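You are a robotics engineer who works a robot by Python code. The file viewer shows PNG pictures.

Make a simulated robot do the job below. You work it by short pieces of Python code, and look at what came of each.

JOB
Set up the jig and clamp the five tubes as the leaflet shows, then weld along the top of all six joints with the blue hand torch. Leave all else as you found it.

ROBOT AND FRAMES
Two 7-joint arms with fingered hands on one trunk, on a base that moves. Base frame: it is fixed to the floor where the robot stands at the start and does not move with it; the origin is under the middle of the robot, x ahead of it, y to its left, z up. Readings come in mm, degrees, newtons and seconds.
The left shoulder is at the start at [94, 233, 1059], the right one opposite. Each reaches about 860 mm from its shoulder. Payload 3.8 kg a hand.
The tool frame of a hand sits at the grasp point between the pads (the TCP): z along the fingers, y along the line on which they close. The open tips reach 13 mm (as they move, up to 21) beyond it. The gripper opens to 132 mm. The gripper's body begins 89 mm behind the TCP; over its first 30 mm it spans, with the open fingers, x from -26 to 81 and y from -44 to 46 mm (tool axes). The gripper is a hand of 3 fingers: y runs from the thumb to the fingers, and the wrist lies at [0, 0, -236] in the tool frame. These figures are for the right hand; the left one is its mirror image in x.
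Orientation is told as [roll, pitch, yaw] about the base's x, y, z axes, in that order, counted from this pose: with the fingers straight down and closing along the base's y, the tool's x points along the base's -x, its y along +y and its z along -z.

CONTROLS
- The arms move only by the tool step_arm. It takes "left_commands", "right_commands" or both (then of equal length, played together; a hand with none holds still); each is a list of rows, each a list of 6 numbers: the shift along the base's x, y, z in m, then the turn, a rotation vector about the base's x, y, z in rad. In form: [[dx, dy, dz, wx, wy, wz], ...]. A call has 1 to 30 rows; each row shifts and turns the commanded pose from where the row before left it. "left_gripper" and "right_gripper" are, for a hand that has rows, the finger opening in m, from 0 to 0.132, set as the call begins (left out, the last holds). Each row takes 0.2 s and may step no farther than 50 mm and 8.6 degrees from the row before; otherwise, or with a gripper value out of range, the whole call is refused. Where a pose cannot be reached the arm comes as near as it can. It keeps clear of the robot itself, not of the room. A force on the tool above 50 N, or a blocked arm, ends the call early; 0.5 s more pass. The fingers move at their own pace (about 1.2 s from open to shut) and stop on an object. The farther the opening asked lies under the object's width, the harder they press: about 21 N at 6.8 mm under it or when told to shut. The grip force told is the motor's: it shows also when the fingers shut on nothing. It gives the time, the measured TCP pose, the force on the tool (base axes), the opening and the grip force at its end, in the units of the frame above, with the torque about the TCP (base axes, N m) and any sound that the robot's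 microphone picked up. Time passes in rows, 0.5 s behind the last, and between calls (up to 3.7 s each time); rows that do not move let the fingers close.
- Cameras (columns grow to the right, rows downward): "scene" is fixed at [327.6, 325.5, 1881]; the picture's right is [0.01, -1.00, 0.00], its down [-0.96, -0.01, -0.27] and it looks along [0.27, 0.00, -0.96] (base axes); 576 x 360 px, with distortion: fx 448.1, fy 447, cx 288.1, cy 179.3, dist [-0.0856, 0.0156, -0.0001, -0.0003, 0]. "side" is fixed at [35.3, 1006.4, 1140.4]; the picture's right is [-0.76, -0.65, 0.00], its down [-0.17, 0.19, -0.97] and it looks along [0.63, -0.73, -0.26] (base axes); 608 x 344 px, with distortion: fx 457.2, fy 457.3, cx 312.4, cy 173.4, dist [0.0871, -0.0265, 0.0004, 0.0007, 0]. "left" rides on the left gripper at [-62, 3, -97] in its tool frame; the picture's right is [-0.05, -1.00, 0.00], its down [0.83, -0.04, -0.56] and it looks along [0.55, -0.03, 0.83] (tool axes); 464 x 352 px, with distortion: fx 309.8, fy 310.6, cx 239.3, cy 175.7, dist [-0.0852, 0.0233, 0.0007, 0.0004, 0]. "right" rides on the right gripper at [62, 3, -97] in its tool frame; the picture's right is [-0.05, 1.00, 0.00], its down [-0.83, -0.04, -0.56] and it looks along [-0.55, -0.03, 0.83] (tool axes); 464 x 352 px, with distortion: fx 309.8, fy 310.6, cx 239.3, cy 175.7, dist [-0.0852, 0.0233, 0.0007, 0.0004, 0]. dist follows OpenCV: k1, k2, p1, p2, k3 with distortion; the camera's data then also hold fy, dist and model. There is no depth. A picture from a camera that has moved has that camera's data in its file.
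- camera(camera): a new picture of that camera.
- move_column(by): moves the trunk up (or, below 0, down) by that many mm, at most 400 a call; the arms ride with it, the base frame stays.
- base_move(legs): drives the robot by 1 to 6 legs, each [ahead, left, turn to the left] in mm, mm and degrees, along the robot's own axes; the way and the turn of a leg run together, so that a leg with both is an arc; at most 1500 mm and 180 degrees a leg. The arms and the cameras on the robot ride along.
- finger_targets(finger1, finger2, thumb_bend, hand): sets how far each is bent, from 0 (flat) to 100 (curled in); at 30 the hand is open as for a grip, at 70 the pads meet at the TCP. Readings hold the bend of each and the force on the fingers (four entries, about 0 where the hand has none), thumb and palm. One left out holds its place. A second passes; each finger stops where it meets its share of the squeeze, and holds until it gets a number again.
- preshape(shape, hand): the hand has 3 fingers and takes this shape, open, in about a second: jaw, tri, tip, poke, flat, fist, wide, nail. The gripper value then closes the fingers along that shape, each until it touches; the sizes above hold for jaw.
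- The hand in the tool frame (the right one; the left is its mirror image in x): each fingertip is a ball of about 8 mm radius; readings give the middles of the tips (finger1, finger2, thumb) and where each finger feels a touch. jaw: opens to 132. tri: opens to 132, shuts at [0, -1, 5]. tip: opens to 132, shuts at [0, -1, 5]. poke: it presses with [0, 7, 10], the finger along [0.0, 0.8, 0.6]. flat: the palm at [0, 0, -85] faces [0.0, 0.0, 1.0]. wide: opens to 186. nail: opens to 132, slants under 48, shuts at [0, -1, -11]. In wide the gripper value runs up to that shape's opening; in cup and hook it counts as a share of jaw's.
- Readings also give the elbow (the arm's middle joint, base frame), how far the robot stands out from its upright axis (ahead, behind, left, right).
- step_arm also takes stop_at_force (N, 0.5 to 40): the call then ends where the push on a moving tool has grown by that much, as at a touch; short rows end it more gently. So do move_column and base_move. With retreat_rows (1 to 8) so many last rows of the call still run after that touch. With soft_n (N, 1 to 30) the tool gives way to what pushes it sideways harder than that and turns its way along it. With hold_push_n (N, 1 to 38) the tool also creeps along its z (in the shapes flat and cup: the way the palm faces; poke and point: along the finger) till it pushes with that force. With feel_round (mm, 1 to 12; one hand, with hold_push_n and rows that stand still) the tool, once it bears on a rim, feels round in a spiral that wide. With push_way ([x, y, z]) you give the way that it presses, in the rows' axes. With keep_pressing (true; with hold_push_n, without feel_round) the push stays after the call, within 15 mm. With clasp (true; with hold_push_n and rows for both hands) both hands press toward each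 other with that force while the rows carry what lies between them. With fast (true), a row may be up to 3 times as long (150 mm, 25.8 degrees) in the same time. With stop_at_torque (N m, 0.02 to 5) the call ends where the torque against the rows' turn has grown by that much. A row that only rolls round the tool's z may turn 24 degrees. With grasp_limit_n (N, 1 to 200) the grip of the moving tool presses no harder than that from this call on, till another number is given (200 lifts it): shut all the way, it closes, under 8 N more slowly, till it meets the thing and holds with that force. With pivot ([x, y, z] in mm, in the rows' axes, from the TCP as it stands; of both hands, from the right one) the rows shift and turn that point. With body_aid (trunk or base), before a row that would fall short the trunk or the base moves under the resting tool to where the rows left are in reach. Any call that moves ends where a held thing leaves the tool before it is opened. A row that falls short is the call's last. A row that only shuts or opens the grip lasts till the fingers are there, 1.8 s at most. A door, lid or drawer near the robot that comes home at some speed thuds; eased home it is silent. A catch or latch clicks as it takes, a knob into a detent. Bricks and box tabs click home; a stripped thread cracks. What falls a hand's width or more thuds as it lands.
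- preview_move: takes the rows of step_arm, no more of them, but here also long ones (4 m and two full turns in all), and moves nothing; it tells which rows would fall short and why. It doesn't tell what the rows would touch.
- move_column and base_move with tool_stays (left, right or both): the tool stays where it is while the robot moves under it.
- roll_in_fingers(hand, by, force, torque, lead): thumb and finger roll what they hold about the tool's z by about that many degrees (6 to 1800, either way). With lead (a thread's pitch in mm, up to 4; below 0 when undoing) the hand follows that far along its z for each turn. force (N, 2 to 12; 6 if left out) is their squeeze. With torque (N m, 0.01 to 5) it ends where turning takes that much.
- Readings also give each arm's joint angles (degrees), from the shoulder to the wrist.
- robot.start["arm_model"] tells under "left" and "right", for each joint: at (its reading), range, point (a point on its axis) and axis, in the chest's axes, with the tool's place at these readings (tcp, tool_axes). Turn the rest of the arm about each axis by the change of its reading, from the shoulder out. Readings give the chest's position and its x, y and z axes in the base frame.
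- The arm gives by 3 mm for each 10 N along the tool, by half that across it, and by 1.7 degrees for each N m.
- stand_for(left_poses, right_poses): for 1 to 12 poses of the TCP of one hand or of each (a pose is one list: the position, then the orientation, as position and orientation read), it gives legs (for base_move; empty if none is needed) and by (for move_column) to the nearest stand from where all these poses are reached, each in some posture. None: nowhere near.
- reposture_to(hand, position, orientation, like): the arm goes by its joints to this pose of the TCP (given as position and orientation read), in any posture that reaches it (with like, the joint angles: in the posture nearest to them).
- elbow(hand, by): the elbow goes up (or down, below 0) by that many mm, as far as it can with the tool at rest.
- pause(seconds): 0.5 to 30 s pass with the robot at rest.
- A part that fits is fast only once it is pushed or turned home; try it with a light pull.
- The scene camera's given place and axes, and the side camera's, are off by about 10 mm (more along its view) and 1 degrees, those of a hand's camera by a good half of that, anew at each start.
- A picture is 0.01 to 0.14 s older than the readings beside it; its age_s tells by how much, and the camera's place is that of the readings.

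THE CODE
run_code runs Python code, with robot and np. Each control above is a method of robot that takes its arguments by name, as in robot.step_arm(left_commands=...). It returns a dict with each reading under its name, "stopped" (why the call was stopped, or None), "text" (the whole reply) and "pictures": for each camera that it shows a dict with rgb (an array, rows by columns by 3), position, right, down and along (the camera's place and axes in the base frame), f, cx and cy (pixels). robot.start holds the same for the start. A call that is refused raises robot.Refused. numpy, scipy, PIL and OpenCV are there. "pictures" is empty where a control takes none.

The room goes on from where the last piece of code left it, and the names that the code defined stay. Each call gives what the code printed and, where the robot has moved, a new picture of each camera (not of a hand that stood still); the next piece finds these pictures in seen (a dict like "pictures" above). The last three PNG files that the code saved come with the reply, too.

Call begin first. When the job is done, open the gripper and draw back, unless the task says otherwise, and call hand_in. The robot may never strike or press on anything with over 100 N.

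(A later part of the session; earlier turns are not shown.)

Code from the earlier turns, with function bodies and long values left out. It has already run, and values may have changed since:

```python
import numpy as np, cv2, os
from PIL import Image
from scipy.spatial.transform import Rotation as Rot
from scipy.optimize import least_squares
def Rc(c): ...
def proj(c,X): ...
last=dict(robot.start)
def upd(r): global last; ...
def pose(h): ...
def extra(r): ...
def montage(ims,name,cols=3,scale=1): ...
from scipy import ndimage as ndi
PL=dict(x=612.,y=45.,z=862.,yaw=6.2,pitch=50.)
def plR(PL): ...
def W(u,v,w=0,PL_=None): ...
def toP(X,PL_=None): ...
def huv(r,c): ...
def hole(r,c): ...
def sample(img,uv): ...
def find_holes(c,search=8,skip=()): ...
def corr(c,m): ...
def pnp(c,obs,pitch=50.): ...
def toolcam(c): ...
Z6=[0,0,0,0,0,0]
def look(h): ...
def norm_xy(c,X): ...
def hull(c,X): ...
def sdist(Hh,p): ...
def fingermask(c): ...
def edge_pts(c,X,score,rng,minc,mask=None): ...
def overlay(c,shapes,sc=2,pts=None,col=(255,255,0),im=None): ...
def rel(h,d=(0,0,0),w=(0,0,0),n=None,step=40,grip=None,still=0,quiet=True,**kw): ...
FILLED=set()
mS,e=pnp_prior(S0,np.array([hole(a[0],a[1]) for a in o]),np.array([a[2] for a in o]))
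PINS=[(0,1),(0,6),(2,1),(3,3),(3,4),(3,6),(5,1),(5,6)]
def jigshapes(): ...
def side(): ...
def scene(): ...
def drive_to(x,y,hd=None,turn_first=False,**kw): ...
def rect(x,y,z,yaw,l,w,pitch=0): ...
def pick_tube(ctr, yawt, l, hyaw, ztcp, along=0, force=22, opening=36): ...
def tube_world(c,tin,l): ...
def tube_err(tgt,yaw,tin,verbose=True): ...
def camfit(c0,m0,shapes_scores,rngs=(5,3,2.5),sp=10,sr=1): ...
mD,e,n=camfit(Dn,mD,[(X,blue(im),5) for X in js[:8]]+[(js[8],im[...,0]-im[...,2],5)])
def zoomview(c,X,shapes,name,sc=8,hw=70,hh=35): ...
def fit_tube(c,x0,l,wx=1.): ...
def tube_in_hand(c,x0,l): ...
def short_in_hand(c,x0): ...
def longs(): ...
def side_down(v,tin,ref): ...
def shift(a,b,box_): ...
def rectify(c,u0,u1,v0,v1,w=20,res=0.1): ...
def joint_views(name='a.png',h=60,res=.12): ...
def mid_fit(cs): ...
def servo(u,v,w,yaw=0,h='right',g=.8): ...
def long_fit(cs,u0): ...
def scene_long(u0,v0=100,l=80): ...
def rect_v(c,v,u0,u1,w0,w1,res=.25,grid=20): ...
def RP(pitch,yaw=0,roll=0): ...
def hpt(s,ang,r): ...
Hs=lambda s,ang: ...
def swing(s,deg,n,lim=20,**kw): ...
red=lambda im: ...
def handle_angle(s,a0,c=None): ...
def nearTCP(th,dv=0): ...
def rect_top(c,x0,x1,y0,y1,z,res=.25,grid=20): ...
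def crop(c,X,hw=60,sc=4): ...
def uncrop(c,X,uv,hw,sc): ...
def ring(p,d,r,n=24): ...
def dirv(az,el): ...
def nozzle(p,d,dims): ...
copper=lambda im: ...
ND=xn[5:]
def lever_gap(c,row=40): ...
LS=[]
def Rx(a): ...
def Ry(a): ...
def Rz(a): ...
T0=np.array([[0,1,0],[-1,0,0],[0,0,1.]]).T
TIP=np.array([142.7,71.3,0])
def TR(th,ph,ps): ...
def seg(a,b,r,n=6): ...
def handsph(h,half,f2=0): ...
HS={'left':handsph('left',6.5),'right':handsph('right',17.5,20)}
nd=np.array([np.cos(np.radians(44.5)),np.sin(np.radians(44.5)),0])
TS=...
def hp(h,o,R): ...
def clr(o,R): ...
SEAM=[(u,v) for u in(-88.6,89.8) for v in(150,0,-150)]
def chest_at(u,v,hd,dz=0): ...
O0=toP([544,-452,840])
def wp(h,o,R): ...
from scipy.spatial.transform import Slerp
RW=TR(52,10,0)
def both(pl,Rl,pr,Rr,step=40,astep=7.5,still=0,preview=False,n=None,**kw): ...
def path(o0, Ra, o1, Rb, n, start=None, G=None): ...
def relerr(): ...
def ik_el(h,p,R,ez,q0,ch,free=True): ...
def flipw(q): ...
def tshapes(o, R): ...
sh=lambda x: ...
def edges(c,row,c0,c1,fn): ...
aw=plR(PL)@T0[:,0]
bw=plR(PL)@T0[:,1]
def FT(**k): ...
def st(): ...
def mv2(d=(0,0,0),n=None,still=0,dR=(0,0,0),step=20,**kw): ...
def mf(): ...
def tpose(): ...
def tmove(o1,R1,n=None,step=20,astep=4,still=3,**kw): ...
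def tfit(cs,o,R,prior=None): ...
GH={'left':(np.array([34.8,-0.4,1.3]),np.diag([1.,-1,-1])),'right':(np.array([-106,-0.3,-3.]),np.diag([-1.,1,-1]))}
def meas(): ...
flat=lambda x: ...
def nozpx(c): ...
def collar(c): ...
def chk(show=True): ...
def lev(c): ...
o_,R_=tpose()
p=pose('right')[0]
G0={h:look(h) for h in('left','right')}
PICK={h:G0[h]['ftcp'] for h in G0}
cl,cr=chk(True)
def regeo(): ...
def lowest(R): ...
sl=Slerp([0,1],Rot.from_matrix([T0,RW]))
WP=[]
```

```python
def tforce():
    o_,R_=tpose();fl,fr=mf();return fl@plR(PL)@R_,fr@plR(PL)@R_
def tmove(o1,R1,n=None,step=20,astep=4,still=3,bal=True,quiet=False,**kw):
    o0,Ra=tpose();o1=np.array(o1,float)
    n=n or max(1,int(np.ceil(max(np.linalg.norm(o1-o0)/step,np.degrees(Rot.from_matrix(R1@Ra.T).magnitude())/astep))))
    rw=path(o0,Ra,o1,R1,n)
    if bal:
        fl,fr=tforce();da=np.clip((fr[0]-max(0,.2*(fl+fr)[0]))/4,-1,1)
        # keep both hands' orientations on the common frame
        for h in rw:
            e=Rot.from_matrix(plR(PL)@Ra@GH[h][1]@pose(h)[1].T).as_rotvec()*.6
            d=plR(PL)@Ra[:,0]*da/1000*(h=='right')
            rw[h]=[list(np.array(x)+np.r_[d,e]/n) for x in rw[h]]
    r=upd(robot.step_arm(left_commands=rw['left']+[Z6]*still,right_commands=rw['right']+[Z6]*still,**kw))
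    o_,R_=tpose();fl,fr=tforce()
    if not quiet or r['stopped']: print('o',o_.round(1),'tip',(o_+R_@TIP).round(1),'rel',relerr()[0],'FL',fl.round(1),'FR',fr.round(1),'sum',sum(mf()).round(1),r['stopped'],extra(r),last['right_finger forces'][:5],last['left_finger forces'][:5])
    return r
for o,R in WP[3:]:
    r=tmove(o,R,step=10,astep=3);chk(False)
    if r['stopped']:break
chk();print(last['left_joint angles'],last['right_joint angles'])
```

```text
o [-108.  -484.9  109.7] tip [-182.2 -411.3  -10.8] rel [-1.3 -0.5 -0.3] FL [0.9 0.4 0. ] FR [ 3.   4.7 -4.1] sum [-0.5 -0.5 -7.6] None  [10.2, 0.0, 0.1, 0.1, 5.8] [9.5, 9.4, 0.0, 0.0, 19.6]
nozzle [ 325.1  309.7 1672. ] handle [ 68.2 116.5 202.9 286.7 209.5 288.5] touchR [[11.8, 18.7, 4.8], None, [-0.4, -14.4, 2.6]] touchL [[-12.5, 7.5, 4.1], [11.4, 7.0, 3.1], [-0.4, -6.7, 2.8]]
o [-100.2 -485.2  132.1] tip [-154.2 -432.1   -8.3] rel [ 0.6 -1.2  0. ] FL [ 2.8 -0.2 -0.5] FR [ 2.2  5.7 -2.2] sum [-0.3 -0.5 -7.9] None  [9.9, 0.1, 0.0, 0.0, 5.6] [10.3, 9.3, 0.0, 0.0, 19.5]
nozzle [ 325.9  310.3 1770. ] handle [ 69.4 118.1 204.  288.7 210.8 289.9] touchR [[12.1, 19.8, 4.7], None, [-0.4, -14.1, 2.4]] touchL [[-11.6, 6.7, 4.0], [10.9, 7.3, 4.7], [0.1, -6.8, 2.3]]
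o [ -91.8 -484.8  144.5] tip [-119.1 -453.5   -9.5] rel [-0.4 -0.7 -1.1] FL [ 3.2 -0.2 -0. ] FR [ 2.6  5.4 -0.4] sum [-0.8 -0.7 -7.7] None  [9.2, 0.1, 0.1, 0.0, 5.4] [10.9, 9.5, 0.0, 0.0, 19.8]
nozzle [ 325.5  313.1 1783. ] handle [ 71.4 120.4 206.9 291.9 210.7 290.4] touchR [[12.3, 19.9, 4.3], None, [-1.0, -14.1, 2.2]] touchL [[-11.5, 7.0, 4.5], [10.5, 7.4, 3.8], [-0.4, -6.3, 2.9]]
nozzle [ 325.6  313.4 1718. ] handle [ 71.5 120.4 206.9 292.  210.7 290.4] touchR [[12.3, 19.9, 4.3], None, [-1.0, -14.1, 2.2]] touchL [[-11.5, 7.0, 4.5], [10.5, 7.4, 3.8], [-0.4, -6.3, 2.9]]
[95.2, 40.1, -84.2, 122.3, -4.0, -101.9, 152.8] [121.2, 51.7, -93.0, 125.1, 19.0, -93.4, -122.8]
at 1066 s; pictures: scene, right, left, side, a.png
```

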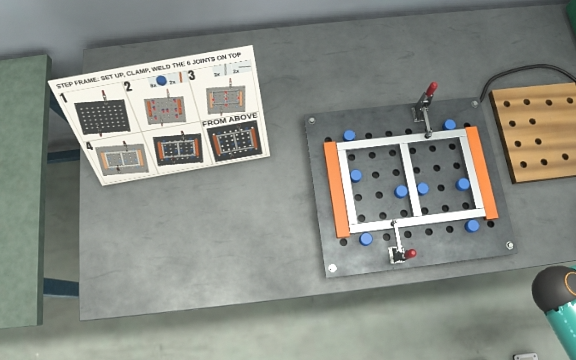

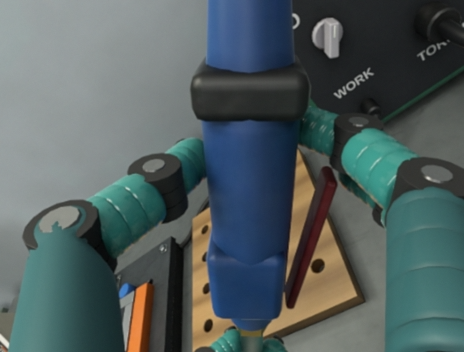

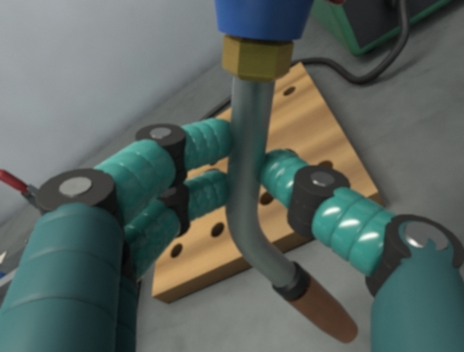

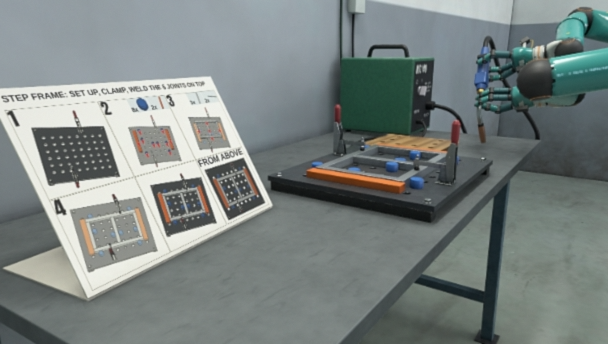

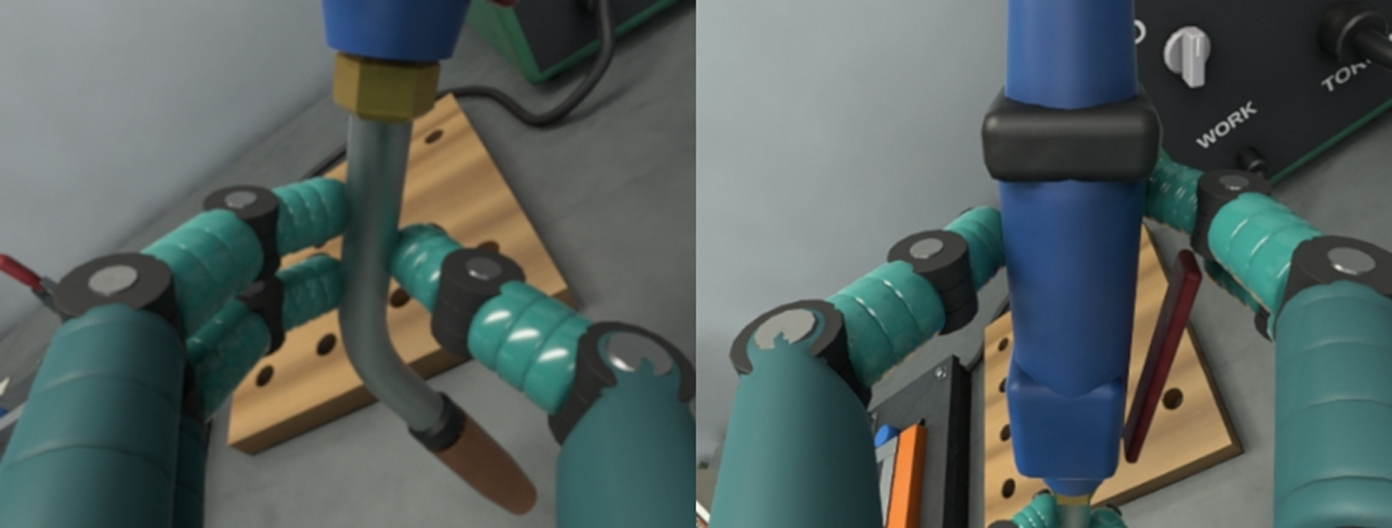

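```python
LC=[]
for c in LS[1:]:
    obs=find_holes(c,10,FILLED);m,e=pnp(c,obs);obs=find_holes(corr(c,m),4,FILLED);m,e=pnp(c,obs);LC.append(corr(c,m))
ims=[];SM=[]
for (u,v) in SEAM:
    us=[];acc=[]
    for c in LC:
        px=proj(c,W(u,v,20))
        if not(15<px[0]<449 and 15<px[1]<337) or fingermask(c)[int(px[1]),int(px[0])]: continue
        im=rectify(c,u-15,u+15,v-20,v+20,20,.1).astype(float);g=im.mean(2)
        pr=g[:,140:260].mean(1);pr=ndi.gaussian_filter1d(pr,8,order=2);j=120+pr[120:180].argmax();uu=u+15-j*.1
        sg=np.sign(u);rows=slice(190,250) if sg>0 else slice(50,110)
        q=ndi.gaussian_filter1d(im[rows,:,2].mean(0),4,order=1);vl=v+20-(60+q[60:140].argmax())*.1;vr=v+20-(260+q[260:340].argmin())*.1
        us.append((uu,vl,vr));acc.append(im)
    us=np.array(us);print((u,v),us[:,0].round(1),np.median(us,0).round(1),len(us))
    SM.append((np.median(us[:,0]),np.median(us[:,1:].mean(1))));ims.append(np.mean(acc,0).astype(np.uint8))
print(np.round(SM,1));montage(ims,'a.png',3)
```

```text
(-88.6, 150) [-89.6 -89.7 -89.4 -89.6 -89.7] [-89.6 158.8 139.1] 5
(-88.6, 0) [-88.6 -88.9 -88.8 -88.9 -89.  -88.8 -89. ] [-88.9   9.  -10.4] 7
(-88.6, -150) [-87.9 -88.3 -88.2 -88.3 -87.9 -88.2] [ -88.2 -139.4 -158.9] 6
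(89.8, 150) [89.2 89.3 89.  88.8 89.3 89.5] [ 89.2 159.4 140. ] 6
(89.8, 0) [89.9 90.2 90.1 90.1 90.1 90.  90.1] [90.1  9.7 -9.8] 7
(89.8, -150) [90.6 90.6 90.9 90.6 90.5 90.6] [  90.6 -139.  -158.8] 6
[[ -89.6  149. ]
 [ -88.9   -0.7]
 [ -88.2 -149.1]
 [  89.2  149.8]
 [  90.1   -0.1]
 [  90.6 -148.9]]
at 1066 s; pictures: a.png
```

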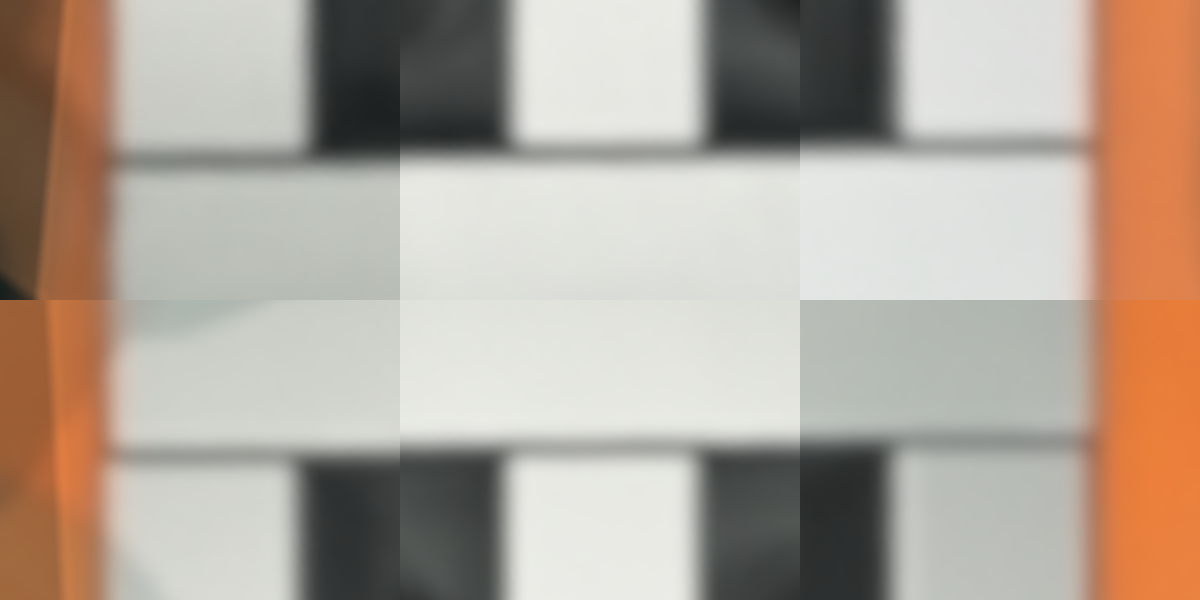

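```python
for th,ph,ps in[(58,8,0),(58,8,10),(58,8,-10),(60,5,10),(60,5,0)]:
    R=TR(th,ph,ps);n=R@nd
    print((th,ph,ps),'tilt',round(np.degrees(np.arccos(-n[2])),1),[np.min([clr(np.array([u,v+dv,22])-R@TIP,R) for dv in(-10,10)],0).astype(int).tolist() for u,v in SM])
RW=TR(58,8,0)
def tipto(tp,R=None,**kw):
    R=RW if R is None else R
    return tmove(np.array(tp,float)-R@TIP,R,**kw)
r=tipto([-100,-465,75],step=10,astep=2);chk(False)
def bmove(du,dv,**kw):
    X,Y,H=last['robot x, y, heading'];d=plR(PL)@np.array([du,dv,0.]);r=drive_to(X+d[0],Y+d[1],**kw)
    r=upd(robot.pause(seconds=.6));o_,R_=tpose();fl,fr=tforce()
    print('tip',(o_+R_@TIP).round(1),'FL',fl.round(1),'FR',fr.round(1),'sum',sum(mf()).round(1),last['right_finger forces'][:5],last['right_fingertips']);return r
if not r['stopped']:
    bmove(0,150);chk()
```

```text
(58, 8, 0) tilt 14.8 [[28, 96, 66], [10, 143, 27], [138, 257, 169], [43, 116, 159], [19, 95, 36], [68, 179, 51]]
(58, 8, 10) tilt 14.8 [[13, 98, 66], [20, 153, 25], [140, 259, 167], [19, 110, 161], [45, 86, 37], [70, 172, 49]]
(58, 8, -10) tilt 14.8 [[40, 86, 65], [3, 132, 29], [125, 241, 172], [75, 117, 158], [8, 105, 36], [68, 185, 52]]
(60, 5, 10) tilt 15.3 [[15, 96, 66], [12, 147, 23], [133, 260, 165], [10, 109, 170], [34, 94, 37], [74, 174, 48]]
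(60, 5, 0) tilt 15.3 [[31, 92, 66], [2, 136, 24], [130, 249, 166], [38, 104, 170], [5, 102, 37], [71, 179, 49]]
o [ -77.3 -480.   231.6] tip [ -98.7 -464.5   74.2] rel [-0.2 -1.6 -1.7] FL [ 4.4 -0.3 -0.3] FR [ 2.1  4.6 -0.1] sum [-0.6 -0.2 -7.8] None  [8.7, 0.0, 0.0, 0.1, 5.4] [11.0, 9.4, 0.0, 0.1, 19.8]
nozzle [ 317.2  292.4 5167. ] handle [ 71.7 120.9 206.9 290.4 210.5 291. ] touchR [[12.1, 18.7, 3.9], None, [-0.3, -13.9, 1.9]] touchL [[-11.8, 7.6, 4.2], [11.3, 7.2, 4.1], [-0.9, -7.3, 3.0]]
base [-1.9, -379.5, 7.8] None 
tip [ -98.2 -314.5   74.4] FL [ 4.4 -0.3 -0.4] FR [ 2.   4.3 -0.2] sum [-0.4 -0.1 -7.6] [8.7, 0.0, 0.0, 0.0, 5.6] [[12.4, 24.0, 7.0], [-11.7, 47.1, 6.2], [0.0, -20.4, 3.0]]
nozzle [ 328.5  292.  3840. ] handle [ 72.3 121.5 206.  291.1 211.  291.3] touchR [[12.1, 18.8, 4.2], None, [0.8, -14.3, 2.2]] touchL [[-11.8, 6.7, 4.2], [11.3, 7.4, 4.4], [-0.4, -7.7, 2.8]]
at 1071 s; pictures: scene, right, left, side, a.png
```

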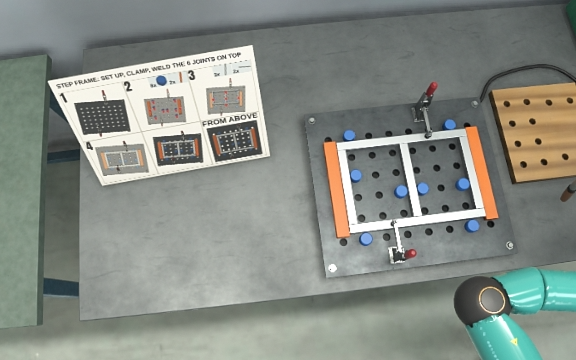

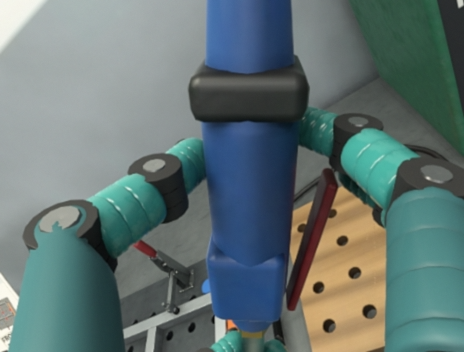

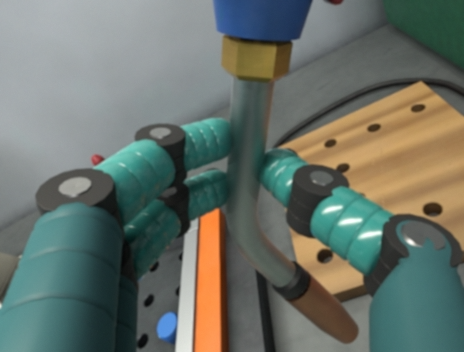

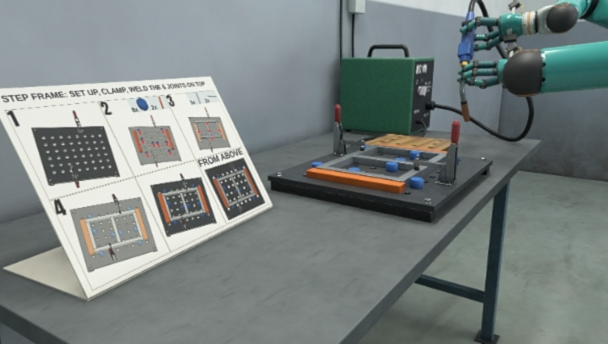

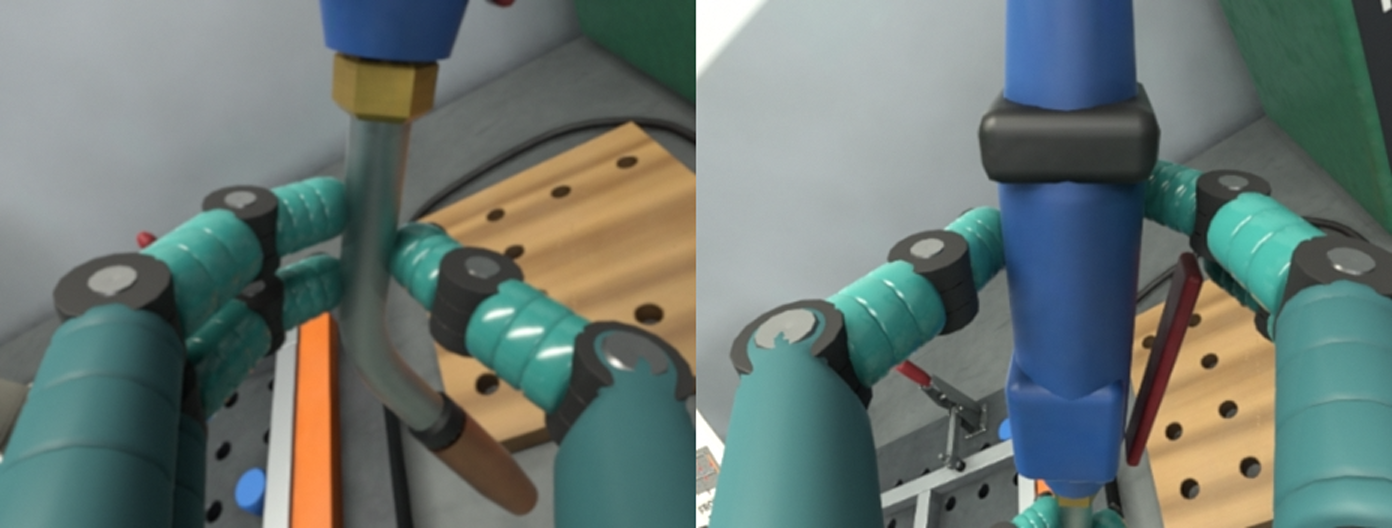

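```python
bmove(0,165)
r=tipto([-88.2,-149.1,45],step=8)
def views(name='a.png',X=None):
    o_,R_=tpose();tp=o_+R_@TIP;cs=[look('left'),scene(),side()];sh=tshapes(o_,R_)[:1];ims=[]
    for c,sc,hw in zip(cs,(5,10,10),(48,24,24)):
        u=proj(c,W(*(tp-(R_@nd)*12))).astype(int);H,Wd=c['rgb'].shape[:2];u=np.clip(u,hw,[Wd-hw,H-hw])
        im=overlay(c,sh,sc,pts=[W(*tp)]);ims.append(im[sc*(u[1]-hw):sc*(u[1]+hw),sc*(u[0]-hw):sc*(u[0]+hw)])
    montage(ims,name,3);return cs
V1=views();print(last['left_joint angles'],last['right_joint angles'],toP(last['left_elbow']))
```

```text
base [-20.9, -219.5, 7.5] None 
tip [ -98.6 -150.6   74.5] FL [ 3.8 -0.5 -0.1] FR [ 2.9  4.3 -0.4] sum [-0.6  0.3 -7.6] [8.9, 0.0, 0.1, 0.0, 5.7] [[12.4, 24.0, 7.0], [-11.7, 47.1, 6.2], [0.0, -20.4, 3.0]]
o [ -65.3 -164.2  201.8] tip [ -86.8 -148.4   44.6] rel [-0.6 -1.3 -1.5] FL [ 3.4  0.1 -0.4] FR [ 3.1  3.9 -0.6] sum [-0.   0.1 -7.8] None  [8.7, 0.0, 0.0, 0.1, 6.0] [9.7, 9.7, 0.0, 0.0, 19.5]
[93.9, 42.2, -73.6, 121.2, -2.9, -97.8, 149.3] [127.4, 51.4, -90.8, 118.5, 24.0, -89.0, -132.9] [-291.3   150.62  213.54]
at 1076 s; pictures: scene, right, left, side, a.png
```

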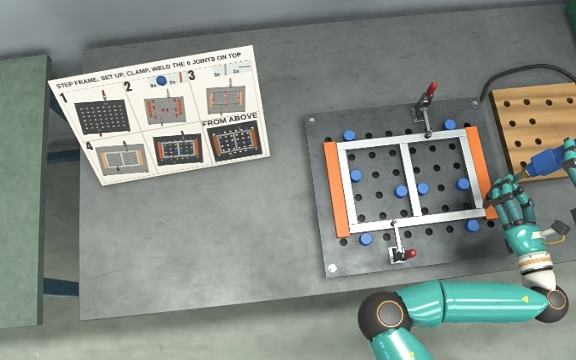

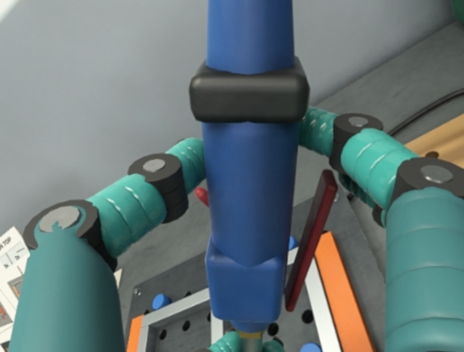

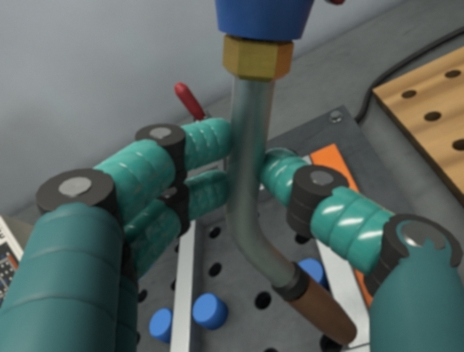

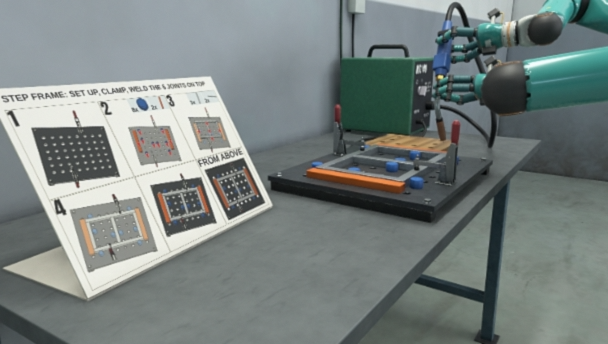

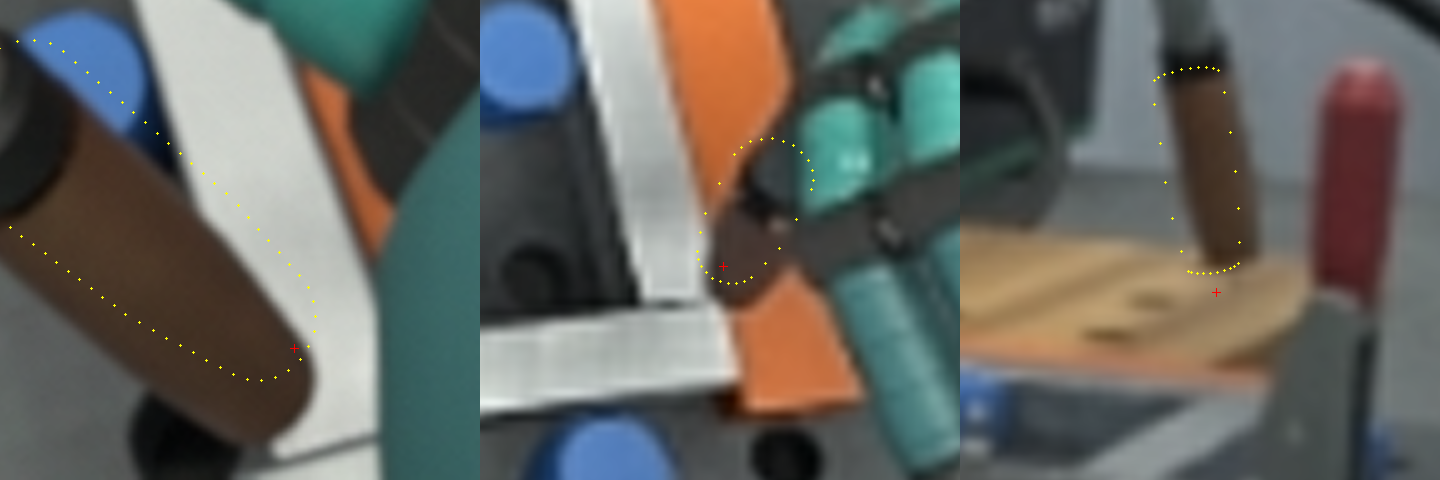

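```python
print(ND,mS,mD)
js=jigshapes()
Image.fromarray(overlay(V1[0],js+[ring(hole(r,k),np.array([0,0,1.]),8) for r in range(6) for k in range(8) if (r,k) not in FILLED],3)[500:,350:1200]).save('a.png')
im=overlay(V1[2],js,5);Image.fromarray(im[500:1100,1350:2500]).save('b.png')
```

```text
[ 6.9   8.72 19.04 51.46] [-3.82  6.77  6.94 -0.66 -0.06 -0.01] [ -4.25  -1.64 -10.57   0.36  -0.01  -0.18]
at 1076 s; pictures: a.png, b.png
```

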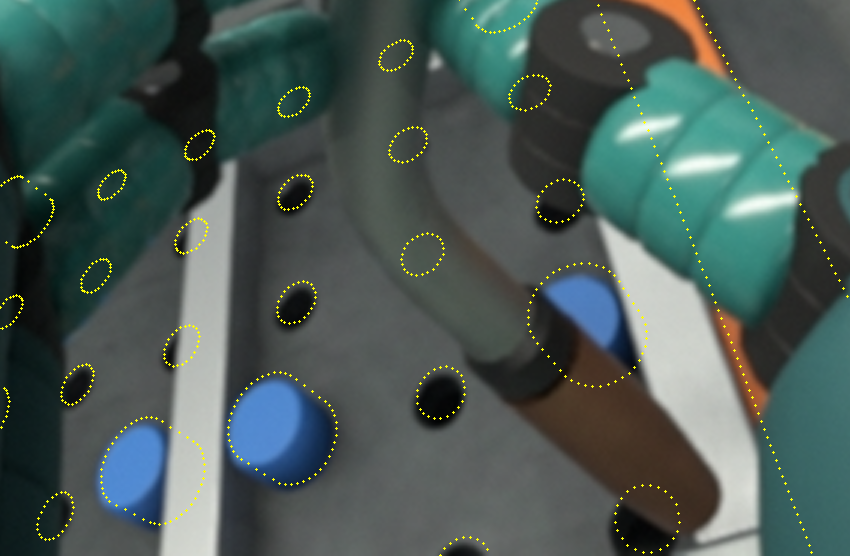

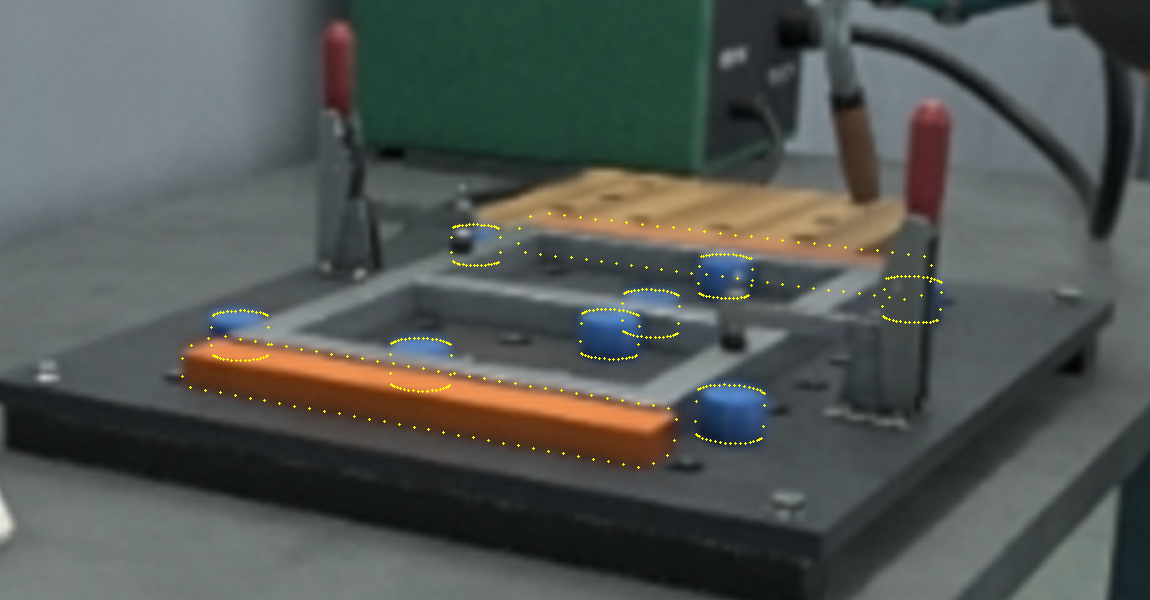

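```python
WIN=np.zeros((352,464),np.uint8)
for P_ in([(140,351),(142,285),(160,262),(195,235),(222,216),(226,245),(245,272),(272,296),(300,322),(335,349),(335,351)],
 [(268,200),(285,205),(292,235),(312,242),(335,262),(362,285),(368,305),(366,351),(362,351),(362,325),(340,298),(312,268),(290,252),(268,228),(262,205)],
 [(275,80),(312,40),(350,15),(463,0),(463,215),(420,208),(385,208),(350,180),(338,160),(305,160),(285,142),(272,142)],
 [(0,0),(208,0),(218,80),(224,112),(180,118),(135,122),(130,142),(90,163),(40,172),(30,215),(0,240)]): cv2.fillPoly(WIN,[np.array(P_,np.int32)],1)
# edge samples in plate frame: point, outward (bright->dark) direction
ES=[]
un=lambda v:-88.9-0.0047*v; uf=lambda v:89.95-0.0047*v
for v in np.arange(-157,158,3.):
    for u,d in((un(v)-20,-1),(uf(v)+20,1)): ES.append((u,v,20,d,0,0))
    if min(abs(v-k) for k in(-149,0,149.4))>14:
        for u,d in((un(v),1),(uf(v),-1)): ES.append((u,v,20,d,0,0))
for i in range(3):
    for u in np.arange(-80,81,3.):
        vc=SM[i][1]+(SM[i+3][1]-SM[i][1])*(u+89)/179
        for d in(1,-1): ES.append((u,vc+d*9.85,20,0,d,0))
for r_ in range(6):
    for k in range(8):
        if (r_,k) in FILLED: continue
        c0=np.array(huv(r_,k))[:2]
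        for a in np.arange(0,360,24): d=dirv(a,0);ES.append((c0[0]+8*d[0],c0[1]+8*d[1],0,-d[0],-d[1],1))
ES=np.array(ES)
def occl(cp,X):
    bad=np.zeros(len(X),bool)
    for w in(2,6,10,14,19):
        t=(w-X[:,2])/(cp[2]-X[:,2]);Q=X+(cp-X)*t[:,None];u,v=Q[:,0],Q[:,1]
        ins=((abs(abs(u)-99.5)<12)&(abs(v)<162))|((abs(u)<92)&((abs(v)<12)|(abs(abs(v)-149.5)<12)))|((abs(u)<117)&(abs(abs(v)-175)<17))
        for rc in PINS: q=huv(*rc);ins|=np.hypot(u-q[0],v-q[1])<16
        bad|=ins&(t>0)
    return bad
def mkc(c,m):
    q=dict(c);q['position']=np.array(c['position'])+plR(PL)@m[:3];q['right'],q['down'],q['along']=Rc(c)@Rot.from_rotvec(plR(PL)@np.radians(m[3:6])).as_matrix().T;return q
def PW(X): return np.array(X)@plR(PL).T+[PL['x'],PL['y'],PL['z']]
def jedges(c,rng,win=None):
    X=ES[:,:3];cp=toP(c['position']);ok=((PW(X)-c['position'])@c['along']>.7*np.linalg.norm(X-cp,axis=1))&~occl(cp,X)
    E=ES[ok];X=PW(E[:,:3]);p=proj(c,X);tg=proj(c,PW(E[:,:3]+np.c_[-E[:,4],E[:,3],0*E[:,3]]*.2))-p;od=proj(c,PW(E[:,:3]+np.c_[E[:,3:5],0*E[:,3]]*.2))-p
    n=np.c_[tg[:,1],-tg[:,0]];n/=np.linalg.norm(n,axis=1,keepdims=True);n*=np.sign((n*od).sum(1))[:,None]
    s=np.arange(-rng-2,rng+2.01,.25);uv=p[:,None]+n[:,None]*s[None,:,None];H,Wd=c['rgb'].shape[:2]
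    ok=(uv[...,0].min(1)>0)&(uv[...,1].min(1)>0)&(uv[...,0].max(1)<Wd-1)&(uv[...,1].max(1)<H-1)
    if win is not None: ok&=sample(win.astype(float),uv[:,8:-8]).min(1)>.5
    pr=sample(c['rgb'][...,2].astype(float),uv);g=-ndi.gaussian_filter1d(pr,3,axis=1,order=1,mode='nearest')*4;g[:,:8]=-1e3;g[:,-8:]=-1e3
    j=g.argmax(1);ii=np.arange(len(j));ok&=(g[ii,j]>np.where(E[:,5]>0,6,14))&(j>8)&(j<len(s)-9)
    a,b,d=g[ii,j-1],g[ii,j],g[ii,np.minimum(j+1,len(s)-1)];off=np.clip(.5*(a-d)/(a-2*b+d-1e-9),-1,1)
    return X[ok],(p+n*(s[j]+off*.25)[:,None])[ok],n[ok]
def regL(c,m0=None,pr=(1.5,.25)):
    m=np.zeros(6) if m0 is None else np.array(m0,float);mm=m.copy()
    for rng in(5,3,2):
        X,U,n=jedges(mkc(c,m),rng,WIN)
        if len(X)<8: return c,m,0,9
        s=least_squares(lambda m:np.r_[((proj(mkc(c,m),X)-U)*n).sum(1)/.8,(m-mm)[:3]/pr[0]*.7,(m-mm)[3:]/pr[1]*.7],m,loss='cauchy',f_scale=.7);m=s.x
    regL.U=U;return mkc(c,m),m,len(X),np.median(np.abs(s.fun[:-6]))*.8
def nzscore(c,P_,d):
    u=proj(c,PW([P_-d*k for k in(8,14,20,26)]));c0=np.median([c['rgb'][int(round(min(b,c['rgb'].shape[0]-1))),int(round(a))] for a,b in u],0)
    im=c['rgb'].astype(float);ch=lambda x:x/(x.sum(-1,keepdims=True)+15)
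    return -np.minimum(np.hypot(np.linalg.norm(im-c0,axis=2)*.8,np.linalg.norm(ch(im)-ch(c0),axis=2)*250),90)
def nzfit(cs,P0,d0,wd=1.,pr=None):
    # nozzle end point and direction in plate frame
    e1=np.cross(d0,[0,1,0]);e1/=np.linalg.norm(e1);e2=np.cross(d0,e1)
    def pd(x): d=d0+np.radians(x[3])*e1+np.radians(x[4])*e2;return P0+x[:3],d/np.linalg.norm(d)
    def shp(x): P_,d=pd(x);return PW(nozzle(P_,d,ND))
    x=np.zeros(5);mks=[fingermask(c) for c in cs]
    for rng in(1,.6,.35):
        E=[]
        for c,mk in zip(cs,mks):
            P_,d=pd(x);e=edge_pts(c,shp(x),nzscore(c,P_,d),rng*(10 if 'hand' in c else 3.5)+.5,5,mk)
            if len(e):
                a,b=norm_xy(c,PW([P_,P_-d*51]));t=((e-a)@(b-a))/((b-a)@(b-a));e=e[t<(.85 if np.linalg.norm(b-a)*c['f']>15 else .35)]
            E.append(e)
        def f(x):
            X=shp(x);o=[sdist(hull(c,X),e)*c['f']*(.5 if 'hand' in c else 1) for c,e in zip(cs,E) if len(e)]
            return np.concatenate(o+[x[3:]*.15*wd,x[:3]*.02 if pr is None else pr(pd(x)[0])])
        s=least_squares(f,x,loss='cauchy',f_scale=.4);x=s.x
    X=shp(x);nzfit.res=[(len(e),round(float(np.median(sdist(hull(c,X),e)*c['f'])),2),round(float(np.std(sdist(hull(c,X),e)*c['f'])),2)) if len(e) else None for c,e in zip(cs,E)]
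    return pd(x)
def shown(cs,P_,d,name='a.png',extra_pts=()):
    ims=[]
    for c in cs:
        sc,hw=(5,48) if 'hand' in c else (12,20)
        u=proj(c,PW(P_-d*8)).astype(int);H,Wd=c['rgb'].shape[:2];u=np.clip(u,hw,[Wd-hw,H-hw])
        im=overlay(c,[PW(nozzle(P_,d,ND))],sc,pts=[PW(P_+8*d)])
        for X in extra_pts: q=(proj(c,PW(X))+.5)*sc-.5;cv2.circle(im,(int(q[0]),int(q[1])),3,(0,0,255),-1)
        ims.append(im[sc*(u[1]-hw):sc*(u[1]+hw),sc*(u[0]-hw):sc*(u[0]+hw)])
    montage(ims,name,len(ims))
cL,m,n,e=regL(V1[0]);print(m,n,e)
im=overlay(cL,[],3)
for u in regL.U: cv2.circle(im,(int(u[0]*3+1),int(u[1]*3+1)),2,(255,255,0),-1)
Image.fromarray(im).save('b.png')
o_,R_=tpose();d0=R_@nd;P0=o_+R_@TIP-8*d0+[-4.5,0,0];print(P0-[-4.5,0,0],d0)
for cs in([cL,V1[1],V1[2]],[V1[1],V1[2]],[cL,V1[2]],[cL,V1[1]],[cL]):
    P_,d=nzfit(cs,P0,d0);print(P_,d,nzfit.res)
P_,d=nzfit([cL,V1[1],V1[2]],P0,d0);shown([cL,V1[1],V1[2]],P_,d)
```

```text
[ 1.04 -0.12  2.74 -0.45 -0.13  0.16] 160 0.19481395413412012
[ -85.73 -146.69   52.3 ] [-0.13 -0.21 -0.97]
[ -90.93 -145.07   54.31] [-0.17 -0.16 -0.97] [(65, 0.19, 0.74), (13, -0.01, 0.53), (24, 0.01, 0.2)]
[ -91.06 -146.47   54.05] [-0.19 -0.21 -0.96] [(13, 0.01, 0.31), (23, -0.03, 0.12)]
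[ -90.65 -144.97   54.06] [-0.16 -0.16 -0.97] [(66, 0.17, 0.72), (23, 0.01, 0.2)]
[ -91.49 -145.03   56.64] [-0.13 -0.13 -0.98] [(65, 0.11, 0.74), (13, 0.05, 0.45)]
[ -92.6  -145.61   59.92] [-0.17 -0.15 -0.97] [(66, 0.04, 0.75)]
at 1076 s; pictures: b.png, a.png
```

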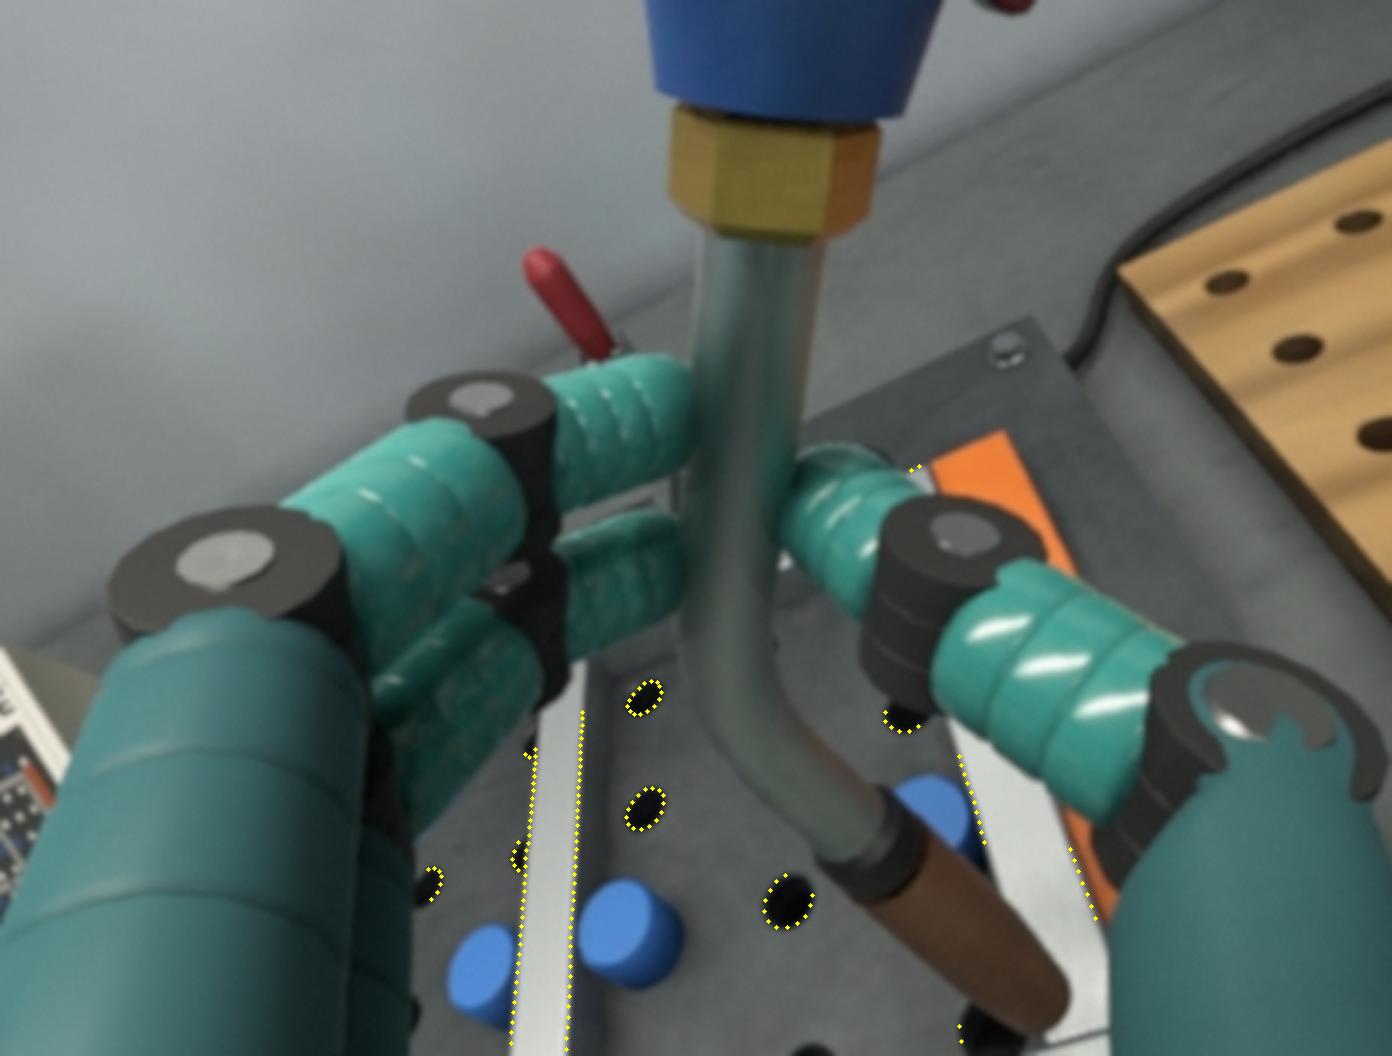

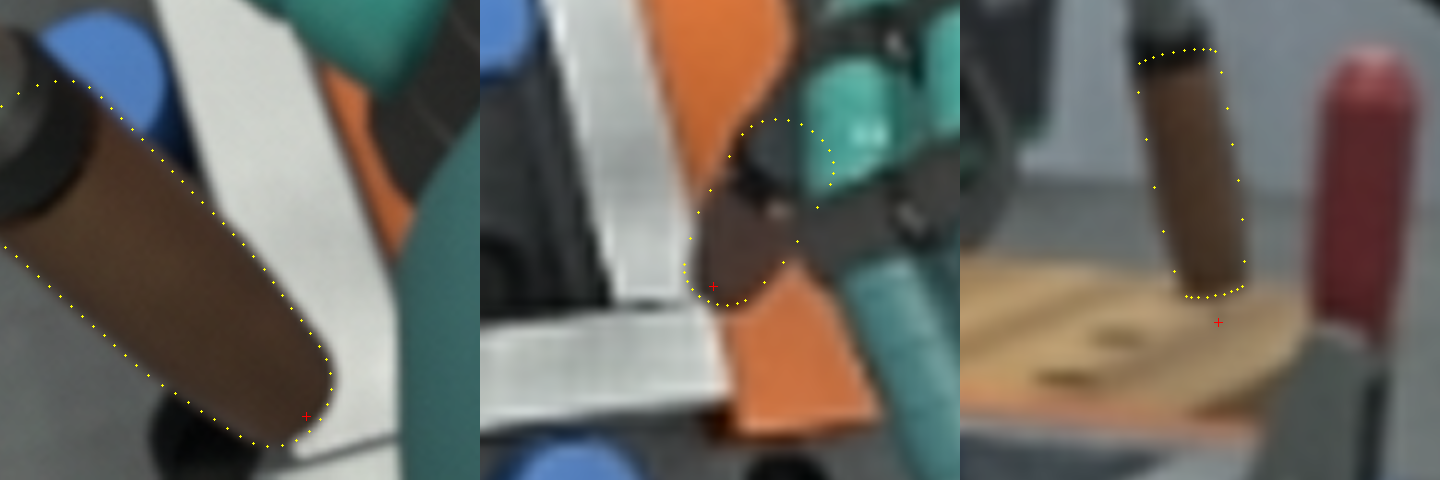

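```python
o_,R_=tpose();P_=np.array([-90.9,-145.2,54.2]);d=np.array([-.165,-.17,-.971]);d/=np.linalg.norm(d)
TIP=R_.T@(P_+8*d-o_);nd=R_.T@d;print(TIP,nd)
def locate3(show='a.png',use=(0,1,2),verbose=True,ep=()):
    o_,R_=tpose();d0=R_@nd;P0=o_+R_@TIP-8*d0
    c=look('left');cL,m,n,e=regL(c,locate3.m);cs=[cL,scene(),side()]
    P_,d=nzfit([cs[i] for i in use],P0,d0,wd=3,pr=lambda P:(P-P0)*.15);res=nzfit.res
    tp=P_+8*d;cf=Rc(cL)@(PW(tp)-cL['position'])
    if verbose: print('wire',tp.round(1),'d',d.round(3),'vs model',(tp-(P0+8*d0)).round(1),'in cam',cf.round(1),'reg',m.round(1),n,round(e,2),res)
    if show: shown(cs,P_,d,show,ep)
    locate3.cs=cs;locate3.cf=cf;locate3.last_m=m;return tp,d
locate3.m=np.array([1,0,2,-.3,-.1,.1])
r=tipto([-88.2,-149.1,72],step=8)
locate3(None);chk(False)
FT(finger2=53.5);upd(robot.pause(seconds=.5));tp,d=locate3('b.png');c=chk(False)
FT(finger2=46.5);upd(robot.pause(seconds=1));st();tp,d=locate3(None);c2=chk(False)
montage([c[1]['rgb'],c2[1]['rgb']],'a.png',2,1.5)
```

```text
[142.73  69.16   5.64] [0.74 0.67 0.03]
o [ -60.4 -166.7  227.3] tip [ -88.7 -150.2   72. ] rel [-0.6 -0.3 -1. ] FL [ 4.6 -0.2 -0.2] FR [ 1.8  4.1 -0.2] sum [-0.7 -0.1 -7.5] None  [8.7, 0.0, 0.0, 0.1, 5.7] [9.6, 10.3, 0.0, 0.0, 19.2]
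wire [ -88.  -149.5   72.5] d [-0.17 -0.19 -0.97] vs model [0.7 0.8 0.5] in cam [ 65.5  95.3 176.9] reg [-0.   0.5  3.4 -0.5 -0.2  0.2] 217 0.19 [(68, -0.06, 0.57), (13, -0.13, 0.37), (23, -0.13, 0.27)]
nozzle [ 324.   312.5 1668. ] handle [ 73.1 122.2 207.  292.  210.5 289.7] touchR [[12.3, 19.0, 3.3], None, [-0.1, -13.4, 2.2]] touchL [[-11.3, 7.8, 4.9], [11.8, 6.9, 4.0], [-0.8, -6.9, 3.3]]
t 1078.7 bend [62.0, 52.0, 62.0] ff [4.3, 0.6, 0.0, 0.0, 1.4, 0.1] tips [[11.9, 20.4, 6.0], [-11.7, 36.7, 5.3], [-0.6, -17.3, 1.3]] 
   FR [1.9, -2.7, -2.0] [0.03, 0.02, -0.01] FL [-1.9, 3.2, -4.7] [0.02, -0.04, -0.09] gapL 10.4 20.4 [8.7, 11.2, 0.0, 0.0, 19.0, 0.1]
wire [ -82.  -146.8   70.5] d [-0.17 -0.17 -0.97] vs model [ 6.4  2.  -1.8] in cam [ 63.5  94.1 183. ] reg [-0.3 -0.4  3.6 -0.5 -0.2  0.3] 219 0.18 [(10, -0.74, 2.33), (4, -0.77, 0.54), (25, -0.18, 0.16)]
nozzle [ 304.7  312.7 1613. ] handle [ 88.4 117.7 183.9 270.4 221.  285.4] touchR [[16.7, 38.9, -13.0], [-9.8, 43.9, -18.4], None] touchL [[-11.0, 6.7, 3.2], [11.6, 8.5, 5.0], [-1.3, -5.9, 2.4]]
t 1081.1 bend [59.0, 46.0, 62.0] ff [3.0, 1.1, 0.0, 0.0, 0.0, 0.1] tips [[12.3, 25.9, 5.9], [-12.7, 47.0, 6.6], [-0.4, -22.2, 4.4]] 
   FR [0.8, -2.5, 0.4] [0.05, -0.03, 0.02] FL [-1.2, 2.1, -5.4] [0.15, -0.01, -0.11] gapL 11.0 21.2 [8.7, 12.7, 0.1, 0.1, 21.4, 0.0]
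t 1082.1 bend [59.0, 49.0, 62.0] ff [2.7, 1.6, 0.0, 0.0, 0.1, 0.1] tips [[12.3, 25.9, 5.9], [-11.7, 43.2, 5.7], [-0.4, -22.2, 4.4]] 
   FR [0.6, -3.6, 0.5] [0.05, -0.04, 0.05] FL [-0.3, 2.6, -4.7] [0.12, 0.02, -0.14] gapL 11.0 21.2 [8.5, 12.1, 0.1, 0.0, 20.2, 0.0]
wire [ -81.1 -149.8   70. ] d [-0.17 -0.17 -0.97] vs model [ 6.8  0.3 -2. ] in cam [ 66.6  92.5 183. ] reg [-0.2 -0.5  3.5 -0.5 -0.2  0.3] 217 0.19 [(15, 0.05, 2.2), (4, -0.78, 0.76), (25, -0.09, 0.14)]
nozzle [ 303.2  312.9 1552. ] handle [ 86.  116.3 192.8 274.  220.4 281.6] touchR [[16.3, 37.3, -13.8], [-10.0, 47.0, -18.6], None] touchL [[-10.4, 7.8, 2.6], [11.5, 8.3, 5.1], [-0.3, -5.8, 3.1]]
at 1082 s; pictures: scene, right, left, side, b.png, a.png
```

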